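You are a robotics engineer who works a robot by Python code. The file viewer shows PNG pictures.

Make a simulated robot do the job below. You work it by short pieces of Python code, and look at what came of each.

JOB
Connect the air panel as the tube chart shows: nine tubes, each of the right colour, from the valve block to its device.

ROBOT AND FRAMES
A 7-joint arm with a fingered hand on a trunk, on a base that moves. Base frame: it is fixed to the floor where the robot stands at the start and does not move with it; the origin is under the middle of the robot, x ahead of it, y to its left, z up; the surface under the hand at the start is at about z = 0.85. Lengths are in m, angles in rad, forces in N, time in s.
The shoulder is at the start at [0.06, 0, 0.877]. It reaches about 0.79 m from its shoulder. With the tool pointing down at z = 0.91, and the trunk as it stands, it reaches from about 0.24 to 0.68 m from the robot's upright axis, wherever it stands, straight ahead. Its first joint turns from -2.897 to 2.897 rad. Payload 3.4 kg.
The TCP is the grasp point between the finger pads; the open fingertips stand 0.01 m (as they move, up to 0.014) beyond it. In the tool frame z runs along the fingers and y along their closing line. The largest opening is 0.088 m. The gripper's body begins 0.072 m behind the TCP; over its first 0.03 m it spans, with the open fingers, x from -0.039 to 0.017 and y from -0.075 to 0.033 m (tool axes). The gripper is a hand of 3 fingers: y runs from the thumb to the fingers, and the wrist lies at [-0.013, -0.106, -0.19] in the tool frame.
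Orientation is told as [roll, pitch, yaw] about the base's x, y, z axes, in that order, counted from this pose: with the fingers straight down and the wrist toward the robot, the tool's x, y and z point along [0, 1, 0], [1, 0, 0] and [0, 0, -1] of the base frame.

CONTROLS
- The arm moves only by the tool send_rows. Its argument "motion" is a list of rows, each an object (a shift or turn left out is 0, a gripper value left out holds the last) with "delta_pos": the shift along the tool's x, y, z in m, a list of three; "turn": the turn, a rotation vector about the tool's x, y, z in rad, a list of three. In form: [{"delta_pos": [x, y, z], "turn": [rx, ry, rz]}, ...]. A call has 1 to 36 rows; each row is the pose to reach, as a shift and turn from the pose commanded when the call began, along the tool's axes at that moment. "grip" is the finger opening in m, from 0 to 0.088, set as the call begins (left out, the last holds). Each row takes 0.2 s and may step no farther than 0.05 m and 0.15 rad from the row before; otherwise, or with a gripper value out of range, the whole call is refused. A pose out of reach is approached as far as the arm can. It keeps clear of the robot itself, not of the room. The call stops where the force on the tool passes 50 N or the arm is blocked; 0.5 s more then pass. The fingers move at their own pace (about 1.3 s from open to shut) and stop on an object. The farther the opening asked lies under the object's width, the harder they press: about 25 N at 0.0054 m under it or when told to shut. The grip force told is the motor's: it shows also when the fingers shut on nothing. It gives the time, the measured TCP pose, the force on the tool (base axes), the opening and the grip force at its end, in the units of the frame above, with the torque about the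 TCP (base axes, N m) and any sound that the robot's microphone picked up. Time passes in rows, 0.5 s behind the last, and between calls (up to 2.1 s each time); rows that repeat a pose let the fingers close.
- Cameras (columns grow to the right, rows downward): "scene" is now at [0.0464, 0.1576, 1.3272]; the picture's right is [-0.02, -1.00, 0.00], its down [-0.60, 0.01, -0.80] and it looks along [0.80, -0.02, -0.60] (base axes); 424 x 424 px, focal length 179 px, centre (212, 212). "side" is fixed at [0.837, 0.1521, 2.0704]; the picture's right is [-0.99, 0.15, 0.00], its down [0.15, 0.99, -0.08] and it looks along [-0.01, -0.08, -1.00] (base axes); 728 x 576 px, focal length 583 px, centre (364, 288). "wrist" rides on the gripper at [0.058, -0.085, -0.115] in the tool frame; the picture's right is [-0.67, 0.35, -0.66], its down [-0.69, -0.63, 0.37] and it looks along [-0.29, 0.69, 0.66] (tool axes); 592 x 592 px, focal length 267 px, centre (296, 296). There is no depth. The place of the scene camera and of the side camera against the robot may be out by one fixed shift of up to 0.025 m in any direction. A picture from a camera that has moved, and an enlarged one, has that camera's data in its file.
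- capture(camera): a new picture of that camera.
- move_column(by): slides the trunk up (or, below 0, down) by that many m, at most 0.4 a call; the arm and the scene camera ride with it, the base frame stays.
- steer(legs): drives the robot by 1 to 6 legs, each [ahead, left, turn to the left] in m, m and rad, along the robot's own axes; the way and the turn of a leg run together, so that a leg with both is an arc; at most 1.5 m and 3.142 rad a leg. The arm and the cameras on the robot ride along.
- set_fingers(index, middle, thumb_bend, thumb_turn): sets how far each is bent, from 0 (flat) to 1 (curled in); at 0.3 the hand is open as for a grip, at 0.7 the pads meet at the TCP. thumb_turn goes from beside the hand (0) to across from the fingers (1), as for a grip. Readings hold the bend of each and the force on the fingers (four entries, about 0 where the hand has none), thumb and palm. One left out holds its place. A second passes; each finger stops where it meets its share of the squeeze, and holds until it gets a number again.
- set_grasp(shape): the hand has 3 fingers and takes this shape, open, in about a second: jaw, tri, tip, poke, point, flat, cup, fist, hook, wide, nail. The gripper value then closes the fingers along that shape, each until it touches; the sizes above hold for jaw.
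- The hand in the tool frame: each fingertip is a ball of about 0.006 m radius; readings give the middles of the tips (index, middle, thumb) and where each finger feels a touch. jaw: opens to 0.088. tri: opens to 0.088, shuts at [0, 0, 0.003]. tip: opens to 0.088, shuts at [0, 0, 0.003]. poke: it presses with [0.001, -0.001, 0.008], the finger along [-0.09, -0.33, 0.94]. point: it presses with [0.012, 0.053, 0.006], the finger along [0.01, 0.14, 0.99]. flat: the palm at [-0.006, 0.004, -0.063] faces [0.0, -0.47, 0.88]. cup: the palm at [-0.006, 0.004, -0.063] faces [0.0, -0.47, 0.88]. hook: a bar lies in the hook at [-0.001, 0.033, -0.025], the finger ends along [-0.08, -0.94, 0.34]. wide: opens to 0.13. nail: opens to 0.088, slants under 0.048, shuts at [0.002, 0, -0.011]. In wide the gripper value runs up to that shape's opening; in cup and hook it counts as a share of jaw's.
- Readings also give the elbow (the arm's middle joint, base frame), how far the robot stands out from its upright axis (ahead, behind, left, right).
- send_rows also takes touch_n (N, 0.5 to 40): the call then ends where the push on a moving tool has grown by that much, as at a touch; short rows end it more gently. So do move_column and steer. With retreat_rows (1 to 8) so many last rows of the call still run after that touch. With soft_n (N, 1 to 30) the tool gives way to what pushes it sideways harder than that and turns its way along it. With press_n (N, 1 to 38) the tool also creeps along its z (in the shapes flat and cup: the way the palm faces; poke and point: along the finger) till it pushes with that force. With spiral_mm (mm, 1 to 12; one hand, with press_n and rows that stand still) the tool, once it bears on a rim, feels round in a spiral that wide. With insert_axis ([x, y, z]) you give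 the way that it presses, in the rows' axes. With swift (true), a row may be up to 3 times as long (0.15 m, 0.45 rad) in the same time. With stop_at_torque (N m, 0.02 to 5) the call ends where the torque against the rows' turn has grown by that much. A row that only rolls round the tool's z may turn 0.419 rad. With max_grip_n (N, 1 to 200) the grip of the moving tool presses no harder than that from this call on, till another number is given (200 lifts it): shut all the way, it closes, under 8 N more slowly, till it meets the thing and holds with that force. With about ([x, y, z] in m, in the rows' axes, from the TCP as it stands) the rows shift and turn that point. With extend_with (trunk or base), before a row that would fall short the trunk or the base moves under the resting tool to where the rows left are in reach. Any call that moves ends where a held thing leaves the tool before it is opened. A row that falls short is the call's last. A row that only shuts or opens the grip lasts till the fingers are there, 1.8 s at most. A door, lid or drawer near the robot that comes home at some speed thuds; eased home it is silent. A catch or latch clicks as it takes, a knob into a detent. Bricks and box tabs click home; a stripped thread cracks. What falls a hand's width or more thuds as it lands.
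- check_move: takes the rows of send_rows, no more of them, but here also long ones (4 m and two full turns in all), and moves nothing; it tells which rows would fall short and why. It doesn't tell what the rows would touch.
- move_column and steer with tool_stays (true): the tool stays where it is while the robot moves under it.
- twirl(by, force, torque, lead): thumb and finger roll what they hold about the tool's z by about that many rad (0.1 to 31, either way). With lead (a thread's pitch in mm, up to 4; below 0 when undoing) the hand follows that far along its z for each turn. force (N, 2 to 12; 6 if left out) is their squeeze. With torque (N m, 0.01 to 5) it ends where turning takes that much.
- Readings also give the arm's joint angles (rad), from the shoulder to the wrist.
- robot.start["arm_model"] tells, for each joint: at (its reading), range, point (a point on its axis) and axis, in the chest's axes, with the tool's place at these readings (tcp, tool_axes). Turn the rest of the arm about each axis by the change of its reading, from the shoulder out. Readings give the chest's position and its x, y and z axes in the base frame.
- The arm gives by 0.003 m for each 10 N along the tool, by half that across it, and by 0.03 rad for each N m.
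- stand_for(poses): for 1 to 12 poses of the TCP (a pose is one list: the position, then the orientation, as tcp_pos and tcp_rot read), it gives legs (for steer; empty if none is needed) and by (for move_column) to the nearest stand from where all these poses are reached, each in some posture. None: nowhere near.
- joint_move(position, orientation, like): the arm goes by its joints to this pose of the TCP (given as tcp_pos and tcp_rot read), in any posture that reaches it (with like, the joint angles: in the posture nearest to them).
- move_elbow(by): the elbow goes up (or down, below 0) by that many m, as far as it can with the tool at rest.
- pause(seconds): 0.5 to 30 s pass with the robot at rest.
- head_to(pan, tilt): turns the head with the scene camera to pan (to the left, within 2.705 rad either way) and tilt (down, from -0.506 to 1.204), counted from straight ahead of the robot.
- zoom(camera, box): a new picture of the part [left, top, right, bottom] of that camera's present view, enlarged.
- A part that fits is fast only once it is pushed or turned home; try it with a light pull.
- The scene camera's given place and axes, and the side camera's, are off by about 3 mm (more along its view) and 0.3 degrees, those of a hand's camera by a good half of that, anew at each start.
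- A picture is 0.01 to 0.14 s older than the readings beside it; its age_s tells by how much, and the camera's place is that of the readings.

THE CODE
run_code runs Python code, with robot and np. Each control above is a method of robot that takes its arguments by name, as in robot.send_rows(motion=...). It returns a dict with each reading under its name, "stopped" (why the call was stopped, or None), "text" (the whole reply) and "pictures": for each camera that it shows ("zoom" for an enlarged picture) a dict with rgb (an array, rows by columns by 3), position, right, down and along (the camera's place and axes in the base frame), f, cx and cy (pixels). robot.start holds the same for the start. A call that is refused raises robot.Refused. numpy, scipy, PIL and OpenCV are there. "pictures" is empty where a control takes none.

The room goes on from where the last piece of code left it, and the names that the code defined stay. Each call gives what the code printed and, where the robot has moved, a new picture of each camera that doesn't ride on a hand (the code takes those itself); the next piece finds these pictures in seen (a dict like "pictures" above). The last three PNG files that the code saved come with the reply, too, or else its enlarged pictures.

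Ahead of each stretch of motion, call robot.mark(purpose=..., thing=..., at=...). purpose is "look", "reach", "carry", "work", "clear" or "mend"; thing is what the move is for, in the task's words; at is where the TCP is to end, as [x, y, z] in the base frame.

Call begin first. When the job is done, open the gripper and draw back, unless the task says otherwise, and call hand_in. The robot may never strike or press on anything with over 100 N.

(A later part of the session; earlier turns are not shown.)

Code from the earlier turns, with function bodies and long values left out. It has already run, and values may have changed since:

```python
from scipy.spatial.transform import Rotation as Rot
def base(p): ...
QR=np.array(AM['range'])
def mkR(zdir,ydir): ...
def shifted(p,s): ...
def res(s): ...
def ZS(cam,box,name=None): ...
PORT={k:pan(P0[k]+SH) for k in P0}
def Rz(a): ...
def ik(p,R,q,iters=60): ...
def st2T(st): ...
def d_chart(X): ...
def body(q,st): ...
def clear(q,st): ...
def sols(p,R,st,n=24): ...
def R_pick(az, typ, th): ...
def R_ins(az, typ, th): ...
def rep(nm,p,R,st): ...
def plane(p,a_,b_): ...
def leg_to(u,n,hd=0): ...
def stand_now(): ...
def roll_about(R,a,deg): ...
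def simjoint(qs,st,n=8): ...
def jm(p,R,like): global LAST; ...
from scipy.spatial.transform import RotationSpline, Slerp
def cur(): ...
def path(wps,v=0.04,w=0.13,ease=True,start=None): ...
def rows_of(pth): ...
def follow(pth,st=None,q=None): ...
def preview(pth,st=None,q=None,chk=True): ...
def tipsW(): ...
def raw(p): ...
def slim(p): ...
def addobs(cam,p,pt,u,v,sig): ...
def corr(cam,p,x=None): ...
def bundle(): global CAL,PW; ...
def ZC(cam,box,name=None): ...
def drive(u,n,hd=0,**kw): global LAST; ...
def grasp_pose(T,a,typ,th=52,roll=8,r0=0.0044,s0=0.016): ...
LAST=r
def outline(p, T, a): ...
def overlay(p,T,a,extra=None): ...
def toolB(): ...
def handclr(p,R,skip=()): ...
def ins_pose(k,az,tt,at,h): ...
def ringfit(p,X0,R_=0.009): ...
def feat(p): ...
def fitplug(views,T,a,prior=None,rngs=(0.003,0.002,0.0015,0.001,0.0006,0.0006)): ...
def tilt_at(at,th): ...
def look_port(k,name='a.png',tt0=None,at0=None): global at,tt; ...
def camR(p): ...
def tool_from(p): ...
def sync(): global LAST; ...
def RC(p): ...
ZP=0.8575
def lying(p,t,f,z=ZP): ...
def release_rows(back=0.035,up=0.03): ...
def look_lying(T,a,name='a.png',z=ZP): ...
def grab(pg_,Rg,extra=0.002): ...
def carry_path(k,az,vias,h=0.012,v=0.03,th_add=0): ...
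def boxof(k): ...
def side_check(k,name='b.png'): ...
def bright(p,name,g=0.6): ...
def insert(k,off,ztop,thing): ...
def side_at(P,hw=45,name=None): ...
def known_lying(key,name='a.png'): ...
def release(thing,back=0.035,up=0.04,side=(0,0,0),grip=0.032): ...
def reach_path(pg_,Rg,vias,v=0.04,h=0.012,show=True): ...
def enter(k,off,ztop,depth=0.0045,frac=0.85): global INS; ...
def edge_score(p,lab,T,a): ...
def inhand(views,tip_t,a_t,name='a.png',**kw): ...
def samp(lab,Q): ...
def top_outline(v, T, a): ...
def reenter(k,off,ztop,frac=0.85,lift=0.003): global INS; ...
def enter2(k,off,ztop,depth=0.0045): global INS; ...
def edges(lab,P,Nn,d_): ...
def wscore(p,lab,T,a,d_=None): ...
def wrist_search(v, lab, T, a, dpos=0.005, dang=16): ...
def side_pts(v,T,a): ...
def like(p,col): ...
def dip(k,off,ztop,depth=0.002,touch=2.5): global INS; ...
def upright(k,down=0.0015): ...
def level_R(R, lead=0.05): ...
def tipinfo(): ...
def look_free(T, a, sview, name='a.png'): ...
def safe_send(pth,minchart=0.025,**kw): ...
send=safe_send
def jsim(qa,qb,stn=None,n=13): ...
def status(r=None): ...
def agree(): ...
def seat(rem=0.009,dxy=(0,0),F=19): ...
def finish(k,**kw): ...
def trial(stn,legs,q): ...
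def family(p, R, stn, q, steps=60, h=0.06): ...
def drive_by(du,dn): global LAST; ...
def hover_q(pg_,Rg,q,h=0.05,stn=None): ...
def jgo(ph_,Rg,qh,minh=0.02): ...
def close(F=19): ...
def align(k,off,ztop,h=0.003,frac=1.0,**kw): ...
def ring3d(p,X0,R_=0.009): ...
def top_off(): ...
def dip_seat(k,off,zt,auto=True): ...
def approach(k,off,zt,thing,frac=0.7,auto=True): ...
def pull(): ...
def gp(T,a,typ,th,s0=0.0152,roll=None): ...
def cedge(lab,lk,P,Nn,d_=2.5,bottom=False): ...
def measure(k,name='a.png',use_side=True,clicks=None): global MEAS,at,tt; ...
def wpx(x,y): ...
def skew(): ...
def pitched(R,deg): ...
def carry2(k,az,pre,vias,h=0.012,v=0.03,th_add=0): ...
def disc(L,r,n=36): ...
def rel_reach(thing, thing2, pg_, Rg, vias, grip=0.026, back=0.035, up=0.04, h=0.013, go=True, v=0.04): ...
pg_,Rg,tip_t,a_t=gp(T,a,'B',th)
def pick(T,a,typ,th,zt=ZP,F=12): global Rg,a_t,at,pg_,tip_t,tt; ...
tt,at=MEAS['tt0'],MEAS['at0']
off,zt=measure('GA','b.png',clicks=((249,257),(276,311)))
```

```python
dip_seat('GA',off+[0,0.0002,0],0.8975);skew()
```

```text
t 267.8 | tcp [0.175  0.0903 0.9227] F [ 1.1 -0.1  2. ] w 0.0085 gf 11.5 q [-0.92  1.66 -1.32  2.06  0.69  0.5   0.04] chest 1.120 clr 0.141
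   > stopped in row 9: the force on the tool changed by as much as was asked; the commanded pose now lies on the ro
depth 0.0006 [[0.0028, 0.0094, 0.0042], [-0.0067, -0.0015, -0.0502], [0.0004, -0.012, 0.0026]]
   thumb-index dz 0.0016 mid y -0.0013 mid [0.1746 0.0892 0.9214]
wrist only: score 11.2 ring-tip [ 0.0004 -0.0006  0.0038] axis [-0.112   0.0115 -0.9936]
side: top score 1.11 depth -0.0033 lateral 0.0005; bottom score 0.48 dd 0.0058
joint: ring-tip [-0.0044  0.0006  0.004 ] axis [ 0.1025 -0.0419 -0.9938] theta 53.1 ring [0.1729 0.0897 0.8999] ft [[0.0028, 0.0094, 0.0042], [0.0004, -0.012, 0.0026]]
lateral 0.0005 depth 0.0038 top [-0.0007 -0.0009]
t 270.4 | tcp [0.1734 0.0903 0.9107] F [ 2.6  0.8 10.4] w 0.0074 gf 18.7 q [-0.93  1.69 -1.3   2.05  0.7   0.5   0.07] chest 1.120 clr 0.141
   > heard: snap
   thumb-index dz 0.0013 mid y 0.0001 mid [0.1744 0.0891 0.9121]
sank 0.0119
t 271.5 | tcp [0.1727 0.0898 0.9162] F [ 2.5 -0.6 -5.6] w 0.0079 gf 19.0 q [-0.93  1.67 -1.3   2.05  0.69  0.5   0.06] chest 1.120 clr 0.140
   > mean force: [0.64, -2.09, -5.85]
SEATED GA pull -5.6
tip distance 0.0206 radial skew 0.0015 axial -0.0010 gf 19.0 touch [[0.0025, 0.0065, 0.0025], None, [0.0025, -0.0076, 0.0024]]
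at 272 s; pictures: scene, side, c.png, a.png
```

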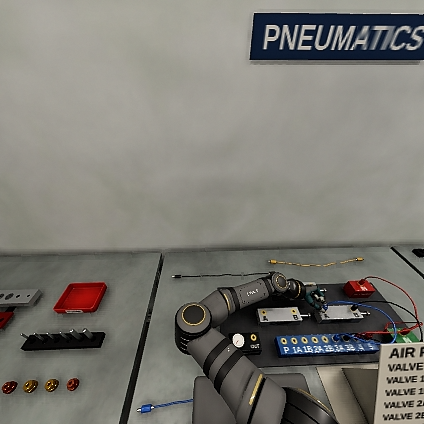

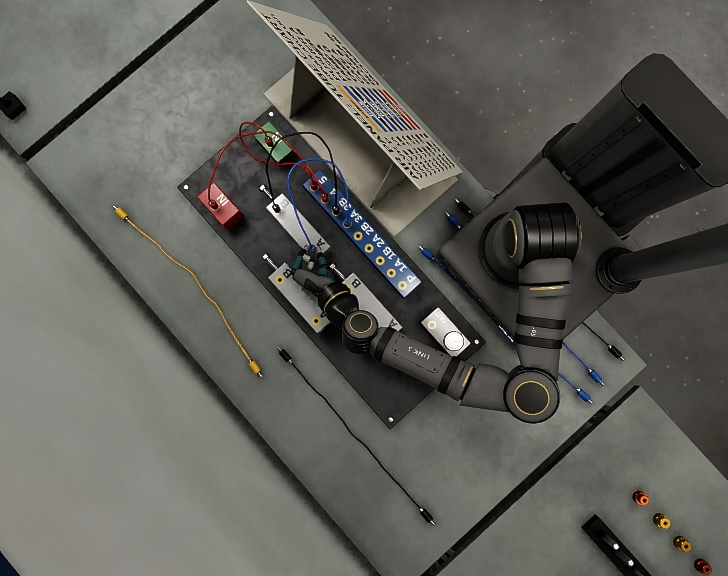

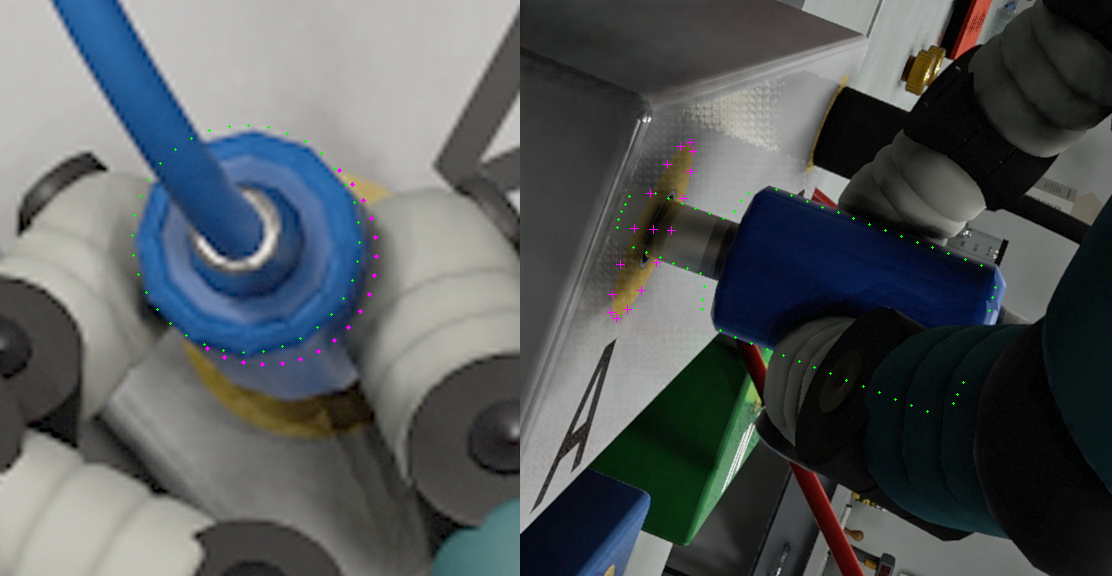

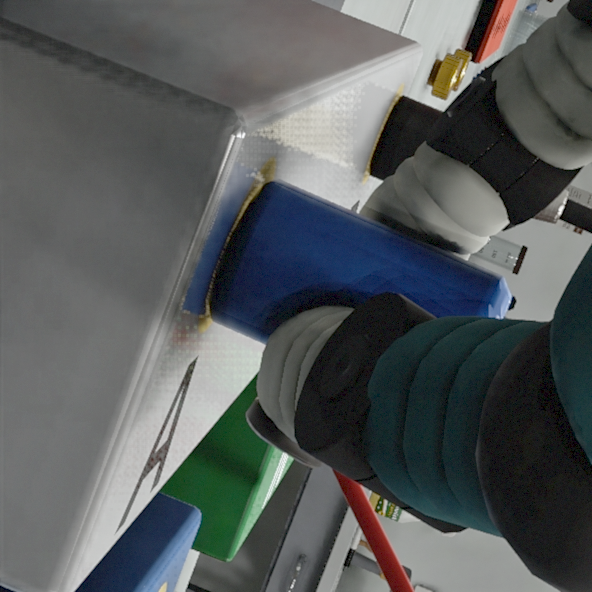

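```python
def grab(pg_,Rg,extra=0.002):
    p,R=cur();h0=p[2]-pg_[2];hs=[h for h in (0.012,0.008,0.0045) if h<h0-0.002]+[0.002,0.0005,-0.001,-extra-0.0005]
    r=send([(pg_+[0,0,h],Rg) for h in hs],touch_n=3.2)
    print('tips z',[round(t[2],4) for t in tipsW()[[0,2]]])
def radoff():
    ft=np.array(LAST['fingertips']);o=(tt-(ft[0]+ft[2])/2)@np.array([-at[2],0,at[0]]);print('radial offset %.4f'%o,'tips z',tipsW()[[0,2]][:,2]);return o
def pick(T,a,typ,th,zt=ZP,F=14):
    global tt,at,pg_,Rg,tip_t,a_t
    pg_,Rg,tip_t,a_t=gp(T,a,typ,th);grab(pg_,Rg)
    if np.mean(tipsW()[[0,2]][:,2])<zt+0.0012:
        r=close(F);v=ZC('wrist',[225,305,325,405]);tt,at=inhand([v],tip_t,a_t);d,s=skew();o=radoff()
        return d>0.0205 and abs(s)<0.003 and o<0.0015
    print('TOO HIGH');return False
COL='black';ROLL=-1.0;th=47
T,a=known_lying('kC_L','a.png')
pg_,Rg,tip_t,a_t=gp(T,a,'B',th)
rel,pth,f=rel_reach('','',pg_,Rg,[(0.02,0.17,1.02,0.3),(-0.22,0.25,0.98,0.8)],back=0.03,up=0.045)
for (P,Q),x in list(zip(rel+pth,f))[::2]: print(P.round(3),x[0].round(2),'%.3f'%x[2],handclr(P,Q))
for az in (-35,-42,-50):
    p1,R1=ins_pose('2B',az,tip_t,tilt_at(a_t,51),-0.016);ss=sols(p1,R1,stand_now());print(az,handclr(p1,R1,skip=['valve']),len(ss),ss[0].round(2) if ss else '',QR[3])
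```

```text
clicks [-0.4058  0.2746  0.8575] len 0.0432 az -180.0 | fit [-0.4058  0.275   0.8575] az 179.8
21 rows ok True chart 0.140 hand (0.0406, 'table', 3) at grasp (0.0276, 'table', 3) q [-0.92  1.07 -0.64  1.75  2.47  0.77 -1.24] maxdq 0.22 elbow [-0.27 -0.04  1.22]
[0.174 0.089 0.914] [-0.93  1.68 -1.3   2.06  0.69  0.49  0.06] 0.140 (0.0054, 'plugGA', 7)
[0.174 0.089 0.914] [-0.93  1.68 -1.3   2.06  0.69  0.49  0.06] 0.140 (0.0054, 'plugGA', 7)
[0.16  0.104 0.967] [-0.96  1.59 -1.43  2.06  0.63  0.58 -0.01] 0.140 (0.0412, 'plugGA', 0)
[0.112 0.132 1.001] [-1.05  1.33 -1.53  2.07  0.62  0.65 -0.15] 0.140 (0.0844, 'pusher', 3)
[0.046 0.16  1.018] [-1.16  1.14 -1.6   2.04  0.66  0.76 -0.19] 0.140 (0.1006, 'pusher', 3)
[-0.016  0.184  1.019] [-1.24  0.98 -1.6   2.02  0.75  0.8  -0.21] 0.140 (0.1123, 'pusher', 3)
[-0.076  0.207  1.011] [-1.28  0.84 -1.54  2.02  0.87  0.77 -0.25] 0.140 (0.1472, 'pusher', 3)
[-0.138  0.228  1.   ] [-1.25  0.69 -1.39  2.02  1.05  0.68 -0.34] 0.140 (0.1433, 'plate', 3)
[-0.201  0.246  0.985] [-1.11  0.58 -1.13  2.03  1.33  0.59 -0.56] 0.140 (0.1334, 'plate', 0)
[-0.273  0.261  0.967] [-1.    0.62 -0.89  1.98  1.71  0.57 -0.81] 0.140 (0.1329, 'table', 3)
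[-0.343  0.272  0.94 ] [-0.96  0.77 -0.75  1.89  2.09  0.63 -1.02] 0.140 (0.1066, 'table', 3)
[-0.377  0.275  0.886] [-0.93  0.98 -0.66  1.79  2.4   0.75 -1.2 ] 0.140 (0.0538, 'table', 3)
-35 (0.0205, 'plug3A', 3) 0  [0.0349 2.5656]
-42 (0.0175, 'plug3A', 3) 19 [ 0.15  0.48 -0.07  2.52  1.38 -0.98 -1.27] [0.0349 2.5656]
-50 (0.014, 'plug3A', 3) 19 [-1.07  1.34 -1.18  2.43  0.55  0.29  0.19] [0.0349 2.5656]
at 272 s; pictures: a.png
```

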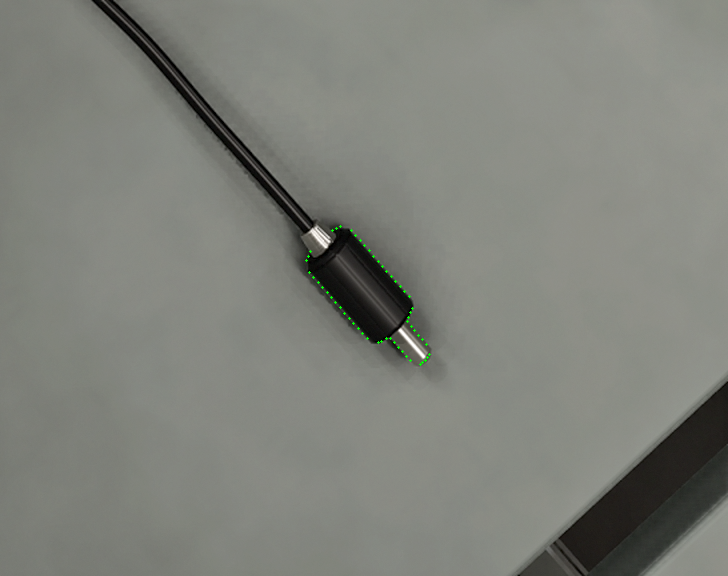

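```python
def rel_go(thing,thing2,rel,pth,pg_,grip=0.027,split=4):
    robot.mark(purpose='clear',thing=thing,at=list(base(pth[split-1][0])))
    r=send(rel+pth[:split],grip=grip)
    robot.mark(purpose='reach',thing=thing2,at=list(base(pg_)))
    return send(pth[split:])
release('blue tube at GATE A',back=0.03,up=0.045,grip=0.027)
pth=reach_path(pg_,Rg,[(0.02,0.17,1.02,0.3),(-0.22,0.25,0.98,0.8)],h=0.013)
robot.mark(purpose='reach',thing='black tube for VALVE 2B',at=list(base(pg_)))
send(pth,grip=0.028)
Tw,aw=look_lying(T,a)
```

```text
t 274.3 | tcp [0.1542 0.1084 0.975 ] F [-0.1  0.3 -1.2] w 0.028 gf 0.0 q [-0.97  1.58 -1.44  2.04  0.6   0.61  0.  ] chest 1.120 clr 0.141
19 rows ok True chart 0.141 hand (0.0406, 'table', 3) at grasp (0.0276, 'table', 3) q [-0.91  1.06 -0.62  1.75  2.47  0.76 -1.25] maxdq 0.22 elbow [-0.27 -0.04  1.22]
t 278.5 | tcp [-0.3795  0.2738  0.8739] F [-1.1 -0.8  0.1] w 0.0279 gf 0.0 q [-0.94  1.03 -0.68  1.77  2.42  0.77 -1.18] chest 1.119 clr 0.141
wrist fit [-0.4035  0.2743  0.8574] d [ 0.0022 -0.0007 -0.0001] az 179.7 [-1.      0.0048  0.0002]
at 279 s; pictures: scene, side, a.png
```

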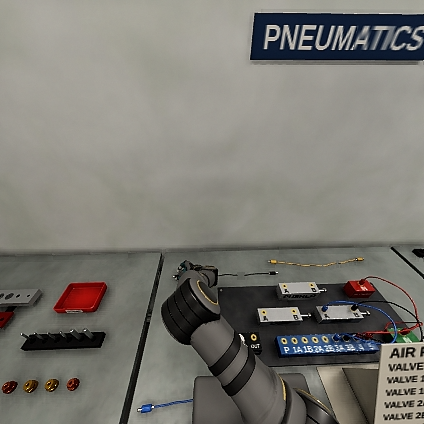

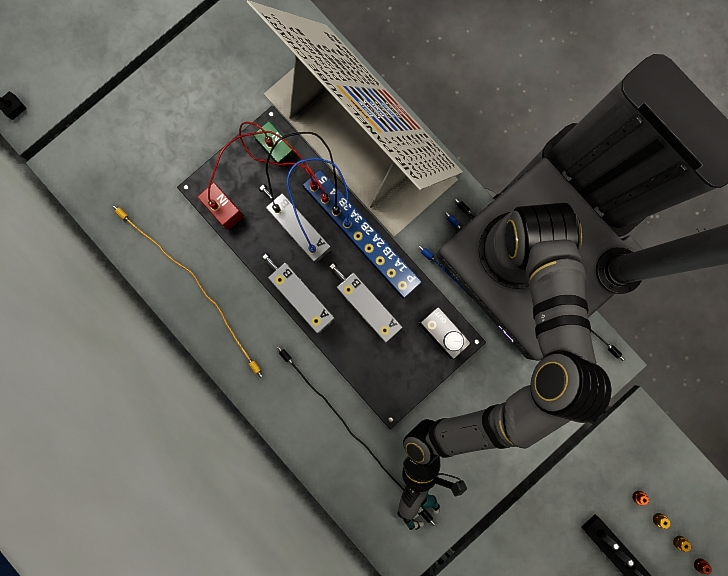

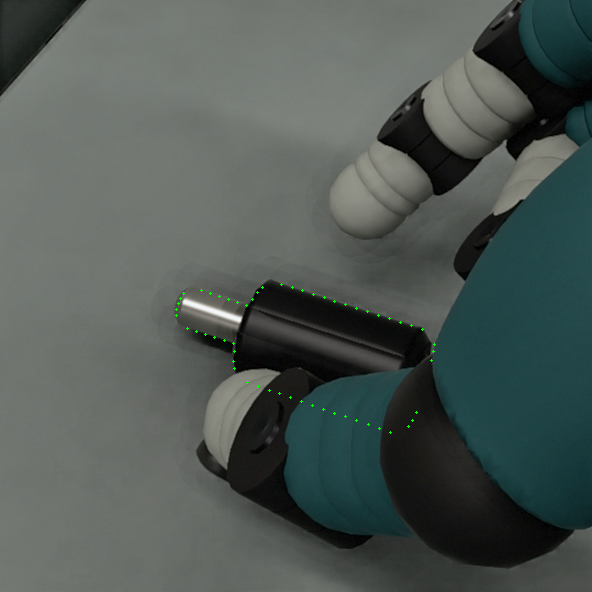

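```python
ok=pick(0.35*T+0.65*Tw,a,'B',th);print(ok)
p,R=cur();au=tilt_at(at,51);p2,R2=ins_pose('2B',-45,tt,au,0.012);sl=Slerp([0,1],Rot.from_matrix([R,R2]))
pth=path([(p+[-0.004,0.008,0.04],R),(np.array([-0.405,0.345,1.05]),sl(0.04).as_matrix()),(np.array([-0.30,0.345,1.12]),sl(0.12).as_matrix()),(np.array([-0.20,0.33,1.13]),sl(0.22).as_matrix())],v=0.03)
f=preview(pth)
for (P,Q),x in list(zip(pth,f))[::2]: print(P.round(3),x[0].round(2),'%.3f'%x[2],handclr(P,Q))
```

```text
t 280.1 | tcp [-0.3778  0.2752  0.8599] F [ 0.7 -0.2 -0.1] w 0.0279 gf 0.0 q [-0.94  1.07 -0.66  1.76  2.48  0.78 -1.22] chest 1.119 clr 0.141
tips z [np.float64(0.8556), np.float64(0.8571)]
t 282.4 | tcp [-0.3779  0.2752  0.8598] F [-0.2  0.  -0.3] w 0.012 gf 6.7 q [-0.94  1.08 -0.66  1.76  2.48  0.78 -1.22] chest 1.119 clr 0.141
   > mean force: [0.0, -0.06, 0.33]
[[-0.0002, 0.0097, 0.0034], [-0.0073, -0.0018, -0.0477], [-0.0002, -0.0132, 0.0017]]
score 11.2 tip_t [ 0.0201 -0.0023  0.0179] a_t [ 0.7535 -0.0526  0.6553] theta 49.0 tip(panel) [-0.404   0.2729  0.8592] axis [-0.9984 -0.0433  0.0362]
tip distance 0.0230 radial skew 0.0013 axial -0.0011 gf 6.7 touch [[-0.0001, 0.0057, 0.0033], None, [0.001, -0.0085, 0.0021]]
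radial offset -0.0018 tips z [0.8557 0.8573]
True
17 rows; ok True min clr 0.141 end q [-0.87  0.63 -1.15  1.44  1.03  0.96 -0.14] max dq 0.18
every row is in reach
fingertips at the last pose, as now bent (base frame): [[0.93, 0.413, 1.128], [0.934, 0.386, 1.174], [0.909, 0.403, 1.132]]
[-0.378  0.277  0.872] [-0.94  1.04 -0.67  1.76  2.44  0.77 -1.2 ] 0.141 (0.0397, 'table', 3)
[-0.385  0.293  0.926] [-0.94  0.91 -0.7   1.74  2.23  0.67 -1.04] 0.141 (0.0936, 'table', 3)
[-0.395  0.317  0.976] [-0.92  0.84 -0.71  1.61  1.93  0.59 -0.76] 0.141 (0.0851, 'wall', 4)
[-0.403  0.341  1.027] [-0.91  0.82 -0.76  1.44  1.61  0.6  -0.4 ] 0.141 (0.0617, 'wall', 4)
[-0.388  0.345  1.078] [-0.95  0.78 -0.89  1.37  1.36  0.69 -0.14] 0.141 (0.0572, 'wall', 4)
[-0.34   0.345  1.107] [-0.94  0.71 -0.97  1.38  1.25  0.79 -0.1 ] 0.141 (0.0571, 'wall', 4)
[-0.286  0.345  1.122] [-0.9   0.67 -1.04  1.39  1.17  0.88 -0.11] 0.141 (0.0575, 'wall', 4)
[-0.23   0.336  1.129] [-0.88  0.64 -1.11  1.41  1.07  0.94 -0.12] 0.141 (0.0656, 'wall', 4)
[-0.2   0.33  1.13] [-0.87  0.63 -1.15  1.44  1.03  0.96 -0.14] 0.141 (0.0717, 'wall', 4)
at 282 s; pictures: scene, side, a.png
```

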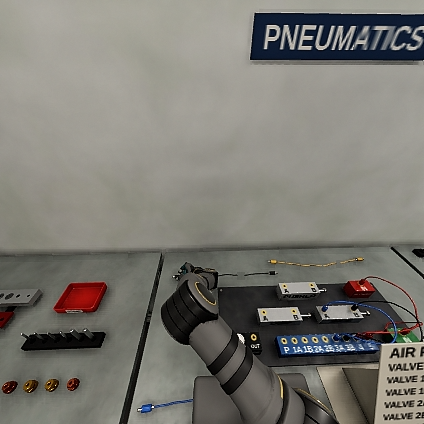

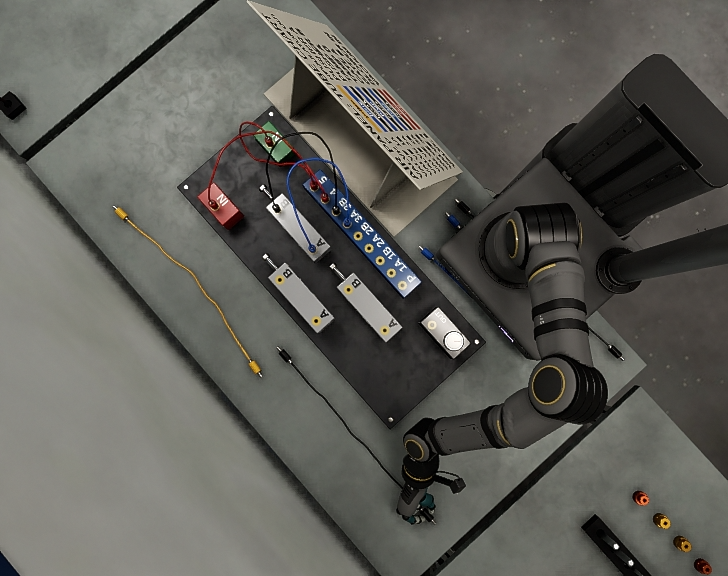

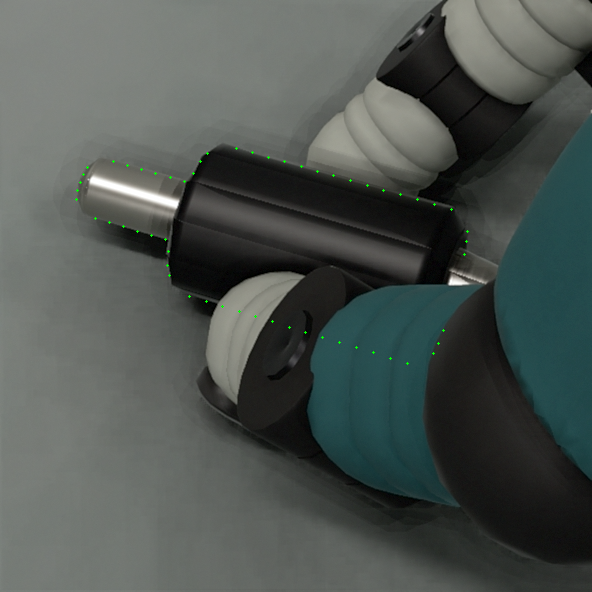

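```python
robot.mark(purpose='carry',thing='black tube to VALVE 2B',at=list(base(p2)))
r=send(pth);skew()
vz=ZC('side',[240,300,460,520],'a.png')
```

```text
t 286.3 | tcp [-0.2011  0.3307  1.13  ] F [-0.5  0.6 -0.6] w 0.0121 gf 6.3 q [-0.88  0.64 -1.17  1.43  1.05  0.98 -0.15] chest 1.118 clr 0.140
tip distance 0.0237 radial skew 0.0017 axial -0.0011 gf 6.3 touch [[0.0001, 0.007, 0.003], None, [0.0013, -0.0079, 0.0021]]
at 287 s; pictures: scene, side, a.png
```

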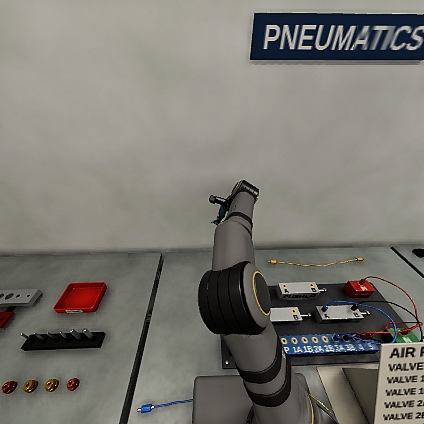

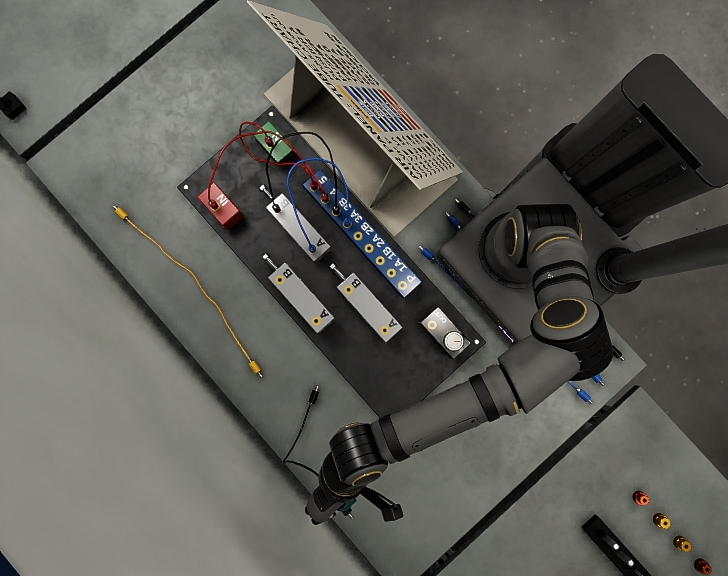

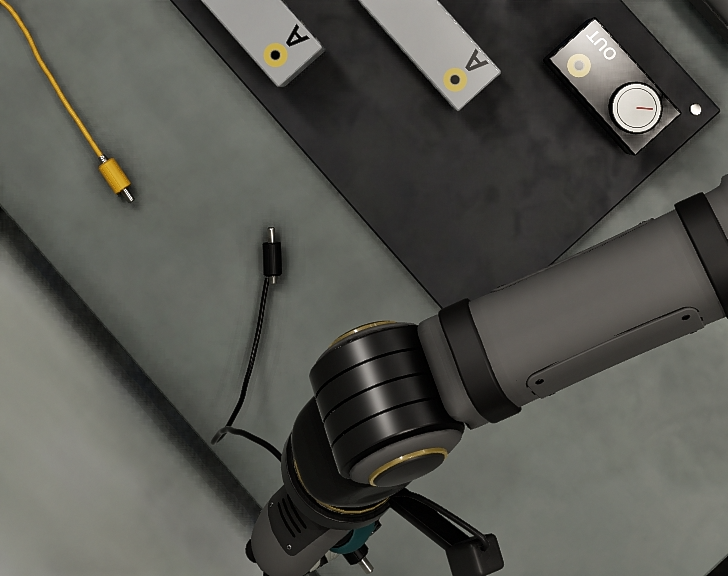

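```python
drive_by(0.0,-0.19);skew()
vz=ZC('side',[240,300,460,520],'a.png');s_=ZC('scene',[190,170,310,290],'b.png')
v=ZC('wrist',[225,305,325,405]);tt,at=inhand([v],tt,at,'c.png')
```

```text
t 289.8 | tcp [-0.199   0.1407  1.1305] F [-1.   0.3 -0.6] w 0.0121 gf 6.4 q [-0.88  0.64 -1.17  1.43  1.05  0.98 -0.15] chest 1.119 clr 0.235
stand [-0.099 -0.453 -0.015  0.243]
tip distance 0.0237 radial skew 0.0017 axial -0.0011 gf 6.4 touch [[0.0003, 0.0073, 0.0033], None, [0.0012, -0.0071, 0.0023]]
score 12.4 tip_t [ 0.0235 -0.0023  0.0134] a_t [ 0.8629 -0.0356  0.5042] theta 59.7 tip(panel) [-0.2259  0.1426  1.1274] axis [-0.9851  0.1164 -0.127 ]
at 291 s; pictures: scene, side, a.png, b.png, c.png
```

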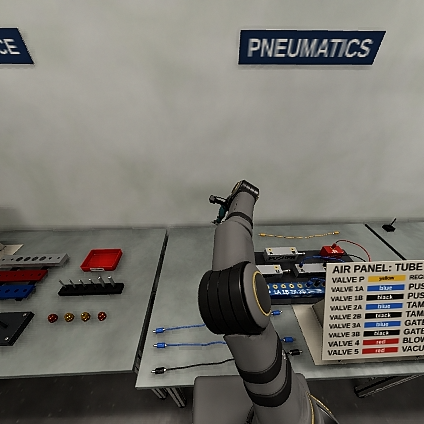

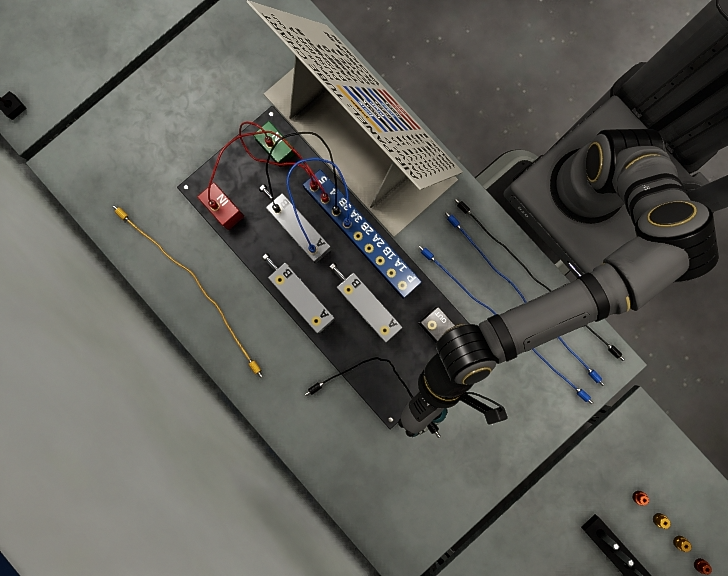

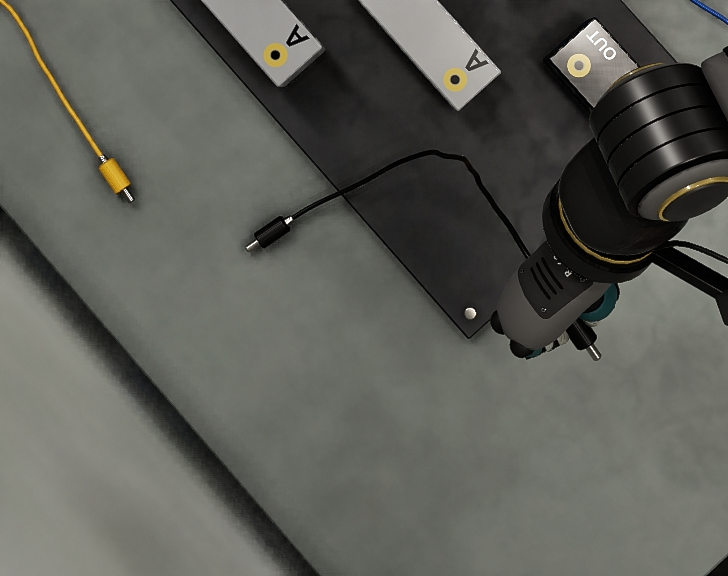

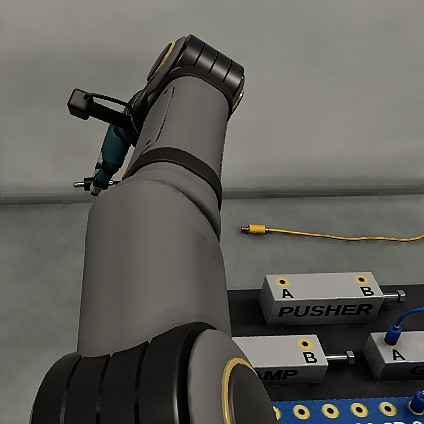

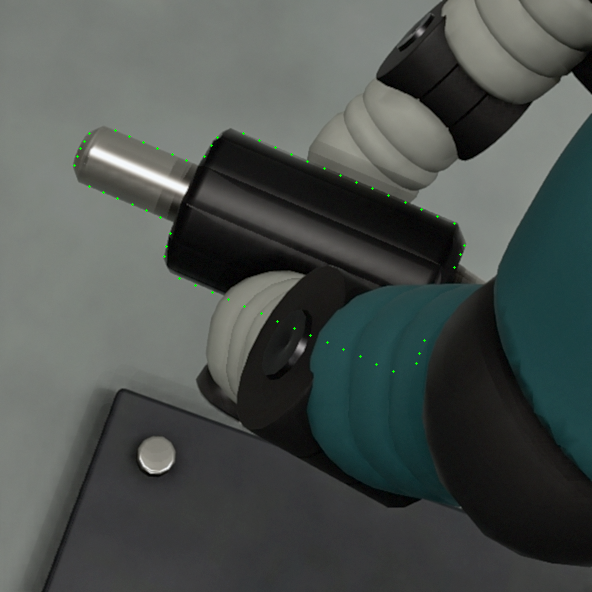

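```python
for t_ in (56,60,64):
    au=tilt_at(at,t_);print(t_,[(az,handclr(*ins_pose('2B',az,tt,au,-0.016),skip=[])[:2]) for az in (-20,-28,-35,-42,-50)])
for az in (-30,-42):
    pth=carry_path('2B',az,[(-0.08,0.11,1.10,0.35),(0.07,0.04,1.02,0.8)],th_add=0)
f=follow(pth)
for (P,Q),x in list(zip(pth,f))[::2]: print(P.round(3),x[0].round(2),'%.3f'%x[2],handclr(P,Q))
```

```text
56 [(-20, (0.0081, 'valve')), (-28, (0.0084, 'valve')), (-35, (0.0085, 'valve')), (-42, (0.0085, 'valve')), (-50, (0.0049, 'tamp'))]
60 [(-20, (-0.0005, 'valve')), (-28, (0.0007, 'valve')), (-35, (0.0012, 'valve')), (-42, (0.0026, 'valve')), (-50, (-0.004, 'tamp'))]
64 [(-20, (-0.0075, 'valve')), (-28, (-0.0049, 'valve')), (-35, (-0.0043, 'valve')), (-42, (-0.0016, 'valve')), (-50, (-0.0102, 'tamp'))]
2B -30 17 rows ok True chart 0.105 hand (0.021, 'plug3A', 3) seat (0.0188, 'plug3A', 3) q [-0.94  1.65 -1.29  1.87  0.6   0.4   0.06] maxdq 0.15
2B -42 17 rows ok True chart 0.110 hand (0.0163, 'plug3A', 3) seat (0.0136, 'plug3A', 3) q [-0.85  1.69 -1.33  1.68  0.49  0.68  0.24] maxdq 0.13
[-0.185  0.138  1.128] [-0.89  0.65 -1.2   1.43  1.01  0.99 -0.13] 0.235 (0.2389, 'dial', 0)
[-0.132  0.125  1.116] [-0.91  0.72 -1.3   1.42  0.85  1.03 -0.1 ] 0.232 (0.2235, 'dial', 0)
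[-0.08  0.11  1.1 ] [-0.92  0.81 -1.39  1.44  0.72  1.03 -0.08] 0.217 (0.2002, 'tamp', 3)
[-0.031  0.091  1.08 ] [-0.94  0.91 -1.44  1.51  0.62  0.99 -0.09] 0.192 (0.1768, 'pusher', 3)
[0.015 0.069 1.055] [-0.94  1.03 -1.47  1.6   0.55  0.91 -0.08] 0.166 (0.1485, 'pusher', 3)
[0.059 0.046 1.028] [-0.93  1.19 -1.48  1.67  0.5   0.83 -0.04] 0.146 (0.1252, 'tamp', 3)
[0.102 0.022 1.001] [-0.9   1.34 -1.46  1.74  0.47  0.74  0.01] 0.131 (0.0886, 'plugGA', 3)
[0.136 0.001 0.963] [-0.87  1.56 -1.41  1.74  0.45  0.69  0.13] 0.119 (0.0394, 'plug3A', 3)
[0.136 0.001 0.932] [-0.86  1.63 -1.37  1.71  0.47  0.69  0.19] 0.114 (0.0163, 'plug3A', 3)
at 291 s; pictures: none, as the robot has not moved
```

```python
pth=carry_path('2B',-40,[(-0.08,0.11,1.10,0.35),(0.07,0.04,1.02,0.8)],th_add=-1)
robot.mark(purpose='carry',thing='black tube to VALVE 2B',at=list(base(pth[-1][0])))
r=send(pth,grip=0.0,max_grip_n=16);skew()
if not r['stopped']: off,zt=measure('2B')
p,R=cur();vz=side_at(p+R@[0.05,-0.07,-0.1],70,'b.png')
```

```text
2B -40 17 rows ok True chart 0.108 hand (0.0167, 'plug3A', 3) seat (0.014, 'plug3A', 3) q [-0.86  1.67 -1.32  1.72  0.52  0.62  0.21] maxdq 0.13
t 295.5 | tcp [0.1357 0.0008 0.9348] F [ 0.1 -0.7 -0.4] w 0.0094 gf 7.2 q [-0.87  1.6  -1.36  1.75  0.48  0.63  0.16] chest 1.119 clr 0.112
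tip distance 0.0228 radial skew 0.0017 axial -0.0009 gf 7.2 touch [[0.0009, 0.0064, 0.0027], None, [0.0014, -0.0091, 0.0029]]
wrist only: score 12.3 ring-tip [-0.0009  0.0007 -0.015 ] axis [-0.0287  0.0257 -0.9993]
side: top score 1.07 depth 0.0003 lateral 0.0001; bottom score 0.51 dd 0.0022
joint: ring-tip [-0.0042  0.0012 -0.0149] axis [ 0.0534  0.0152 -0.9985] theta 56.8 ring [0.1347 0.0023 0.8931] ft [[0.0, 0.0088, 0.0033], [0.0001, -0.0139, 0.0014]]
at 295 s; pictures: scene, side, a.png, b.png
```

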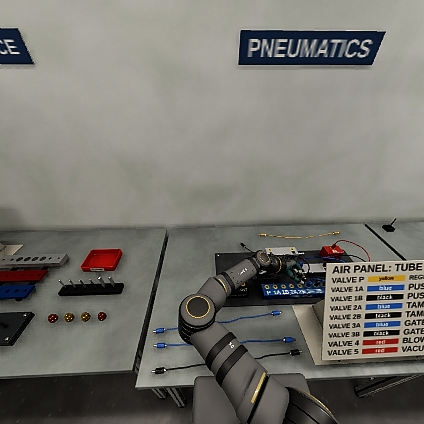

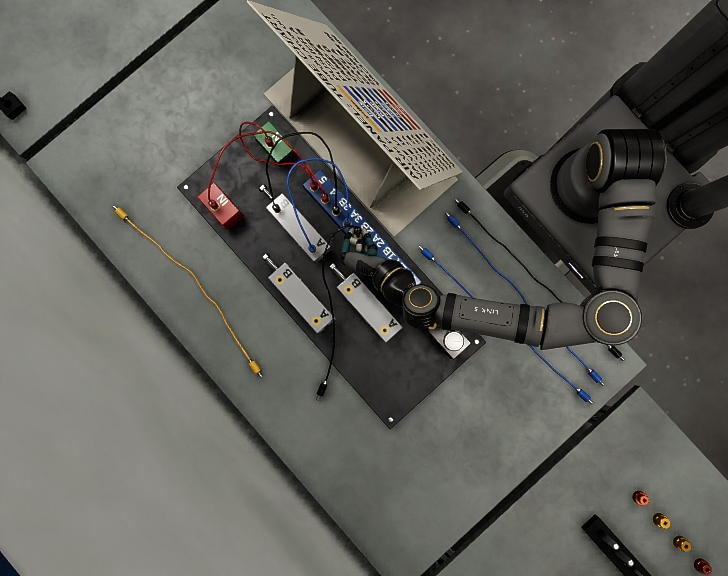

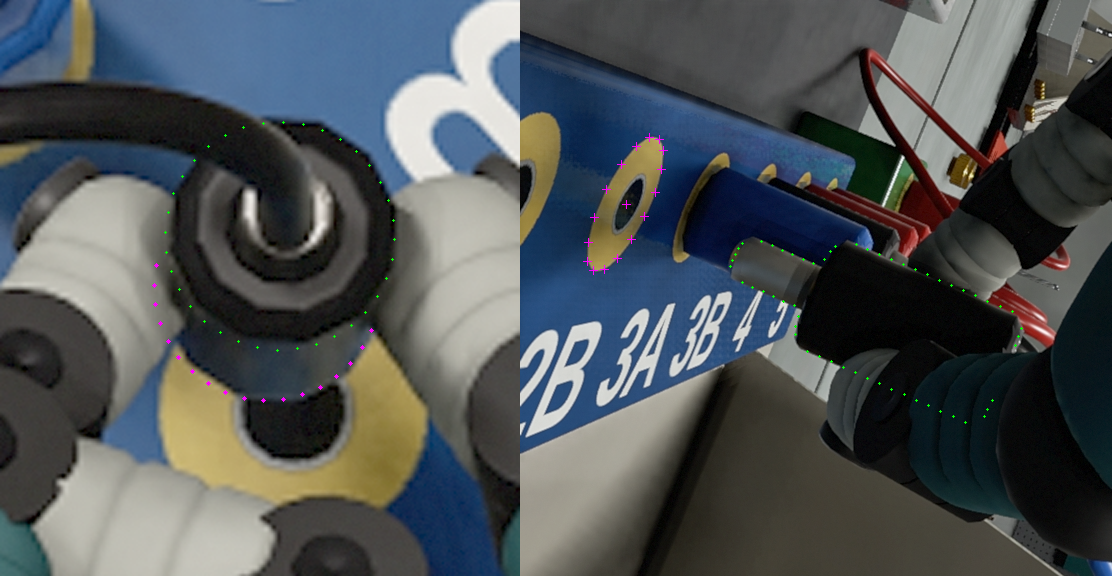

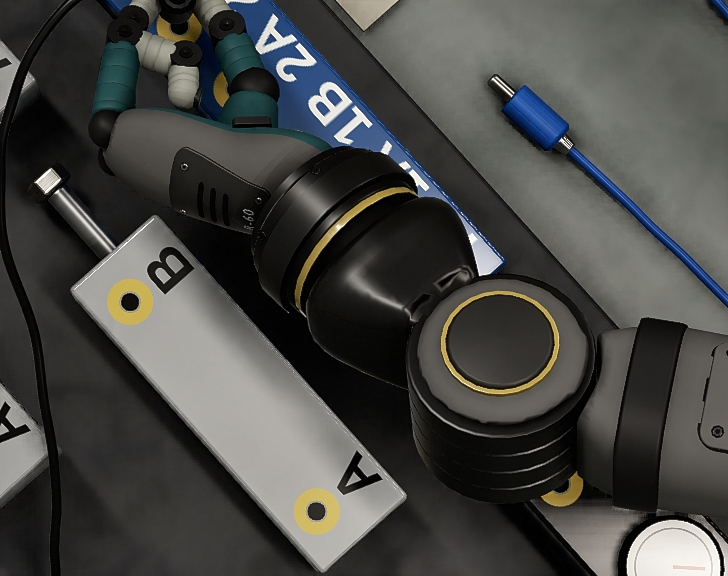

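```python
tt,at=MEAS['tt0'],MEAS['at0']
off,zt=measure('2B',clicks=((284,230),(275,290)))
p,R=cur();print([ (h_,handclr(p+[0,0,-h_],R)) for h_ in (0.015,0.02,0.027,0.031)])
```

```text
wrist only: score 12.3 ring-tip [-0.001   0.0008 -0.0151] axis [-0.0235  0.0206 -0.9995]
side: top score 1.06 depth 0.0006 lateral 0.0004; bottom score -0.77 dd 0.0014
joint: ring-tip [-0.0036  0.0011 -0.015 ] axis [ 0.0287  0.014  -0.9995] theta 57.8 ring [0.1348 0.0023 0.8931] ft [[0.0, 0.0088, 0.0033], [0.0001, -0.0139, 0.0014]]
[(0.015, (0.0146, 'plug3A', 3)), (0.02, (0.0146, 'valve', 14)), (0.027, (0.0081, 'valve', 14)), (0.031, (0.0044, 'valve', 14))]
at 295 s; pictures: a.png
```

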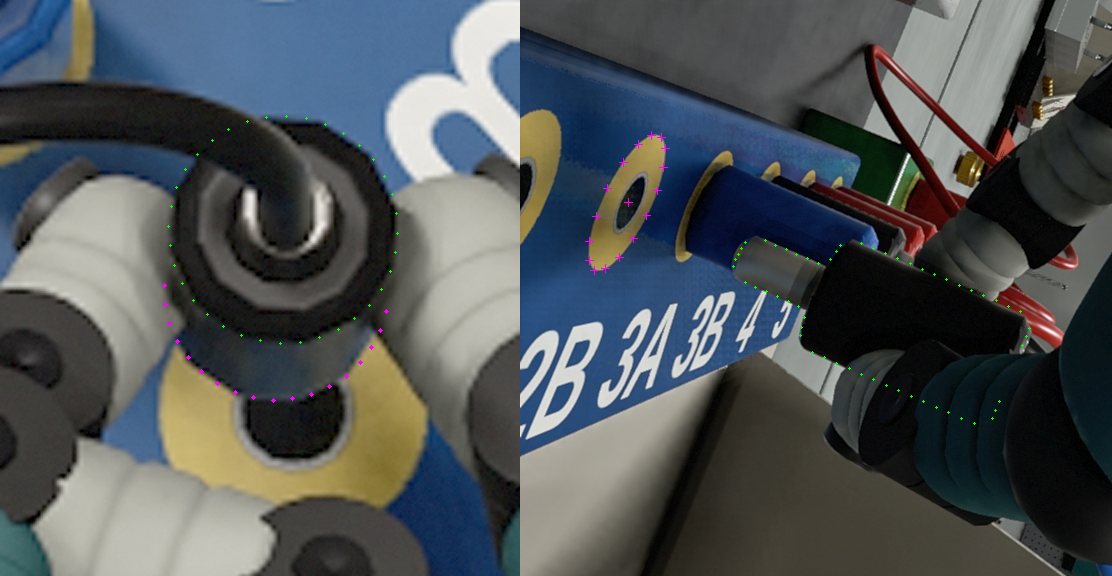

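```python
def lower(k,off,zt,thing,frac=0.7,F=14):
    robot.mark(purpose='work',thing=thing,at=list(base(PORT[k]+[0,0,0.0135])))
    align(k,off,zt,0.004,frac,grip=0.0,max_grip_n=F);o,z=measure(k,'b.png');print('agree %.4f'%agree());skew();return o,z
off,zt=lower('2B',off,zt,'black tube into VALVE 2B',F=15)
```

```text
seat clearance (0.0175, 'plug3A', 3)
t 296.3 | tcp [0.1342 0.003  0.9251] F [-0.9  0.2  0.1] w 0.0111 gf 7.4 q [-0.86  1.6  -1.34  1.73  0.49  0.64  0.16] chest 1.119 clr 0.113
wrist only: score 12.9 ring-tip [ 0.0006  0.0001 -0.0057] axis [ 0.0056 -0.0192 -0.9998]
side: top score 1.07 depth 0.0005 lateral 0.0004; bottom score 0.75 dd -0.0000
joint: ring-tip [ 0.0001  0.0001 -0.0057] axis [ 0.0053 -0.0191 -0.9998] theta 57.2 ring [0.1342 0.0012 0.8918] ft [[0.0002, 0.0103, 0.0027], [0.0001, -0.0139, 0.0014]]
agree 0.0005
tip distance 0.0242 radial skew 0.0010 axial -0.0008 gf 7.4 touch [[0.0, 0.0066, 0.0034], None, [0.0006, -0.0077, 0.0023]]
at 296 s; pictures: scene, side, b.png
```

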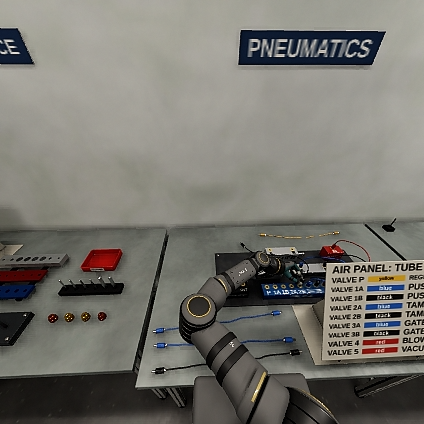

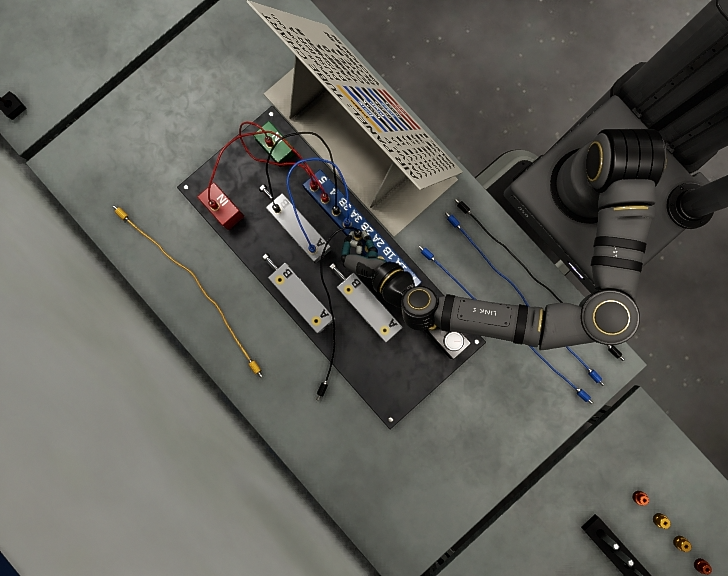

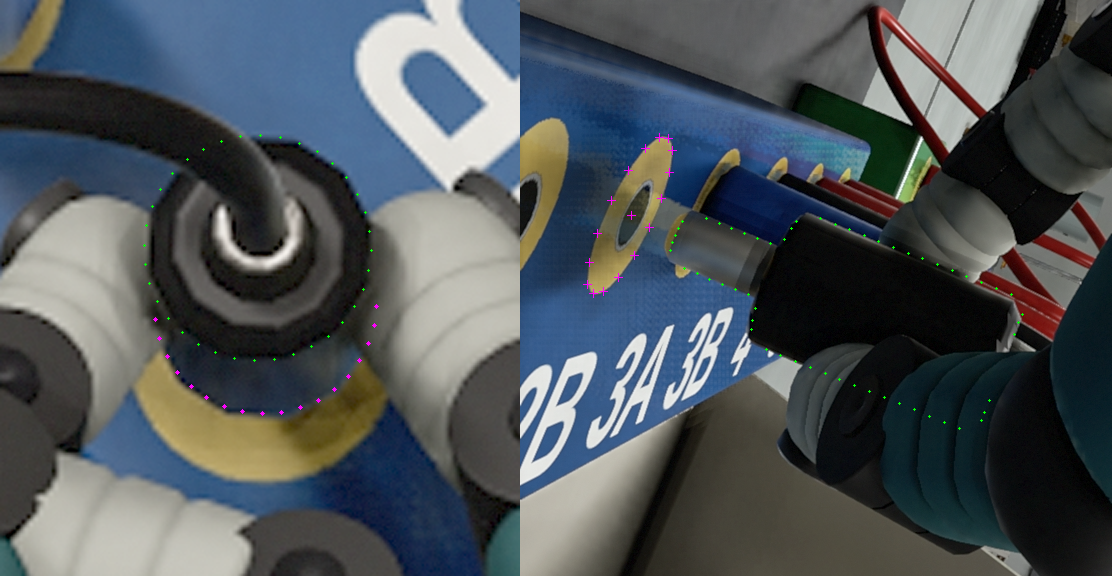

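```python
dip_seat('2B',off,zt);skew()
```

```text
t 299.1 | tcp [0.1349 0.0022 0.9155] F [0.4 0.  2.3] w 0.0114 gf 14.6 q [-0.86  1.62 -1.33  1.72  0.49  0.63  0.18] chest 1.119 clr 0.111
depth 0.0017 [[0.0009, 0.0097, 0.0034], [-0.0066, -0.0014, -0.0491], [-0.0003, -0.0119, 0.0021]]
   thumb-index dz 0.0013 mid y -0.0011 mid [0.1345 0.0004 0.9158]
ring far off [ 0.2124 -0.0122  0.876 ]
wrist only: score 11.5 ring-tip [ 0.0028 -0.0015  0.003 ] axis [-0.1101  0.0184 -0.9937]
side: top score 1.09 depth -0.0008 lateral 0.0009; bottom score 0.55 dd 0.0030
joint: ring-tip [-0.0007 -0.0011  0.0034] axis [ 0.0032  0.0042 -1.    ] theta 58.1 ring [0.135  0.0002 0.893 ] ft [[0.0009, 0.0097, 0.0034], [-0.0003, -0.0119, 0.0021]]
lateral 0.0011 depth 0.0030 top [-0.0006 -0.0009]
t 301.6 | tcp [0.1325 0.0019 0.9049] F [ 2.2  1.2 13.9] w 0.0081 gf 19.4 q [-0.86  1.65 -1.31  1.71  0.5   0.63  0.21] chest 1.119 clr 0.112
   > heard: snap
   thumb-index dz 0.0013 mid y -0.0002 mid [ 0.1349 -0.0014  0.9052]
sank 0.0113
t 302.7 | tcp [0.1336 0.0011 0.9081] F [ 2.3  0.4 -4.5] w 0.009 gf 19.1 q [-0.86  1.63 -1.32  1.72  0.49  0.63  0.2 ] chest 1.118 clr 0.111
   > mean force: [1.38, -1.74, -3.1]
SEATED 2B pull -4.5
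tip distance 0.0190 radial skew 0.0006 axial -0.0002 gf 19.1 touch [[0.0011, 0.0074, 0.003], None, [0.0011, -0.0079, 0.0018]]
at 303 s; pictures: scene, side, c.png, a.png
```

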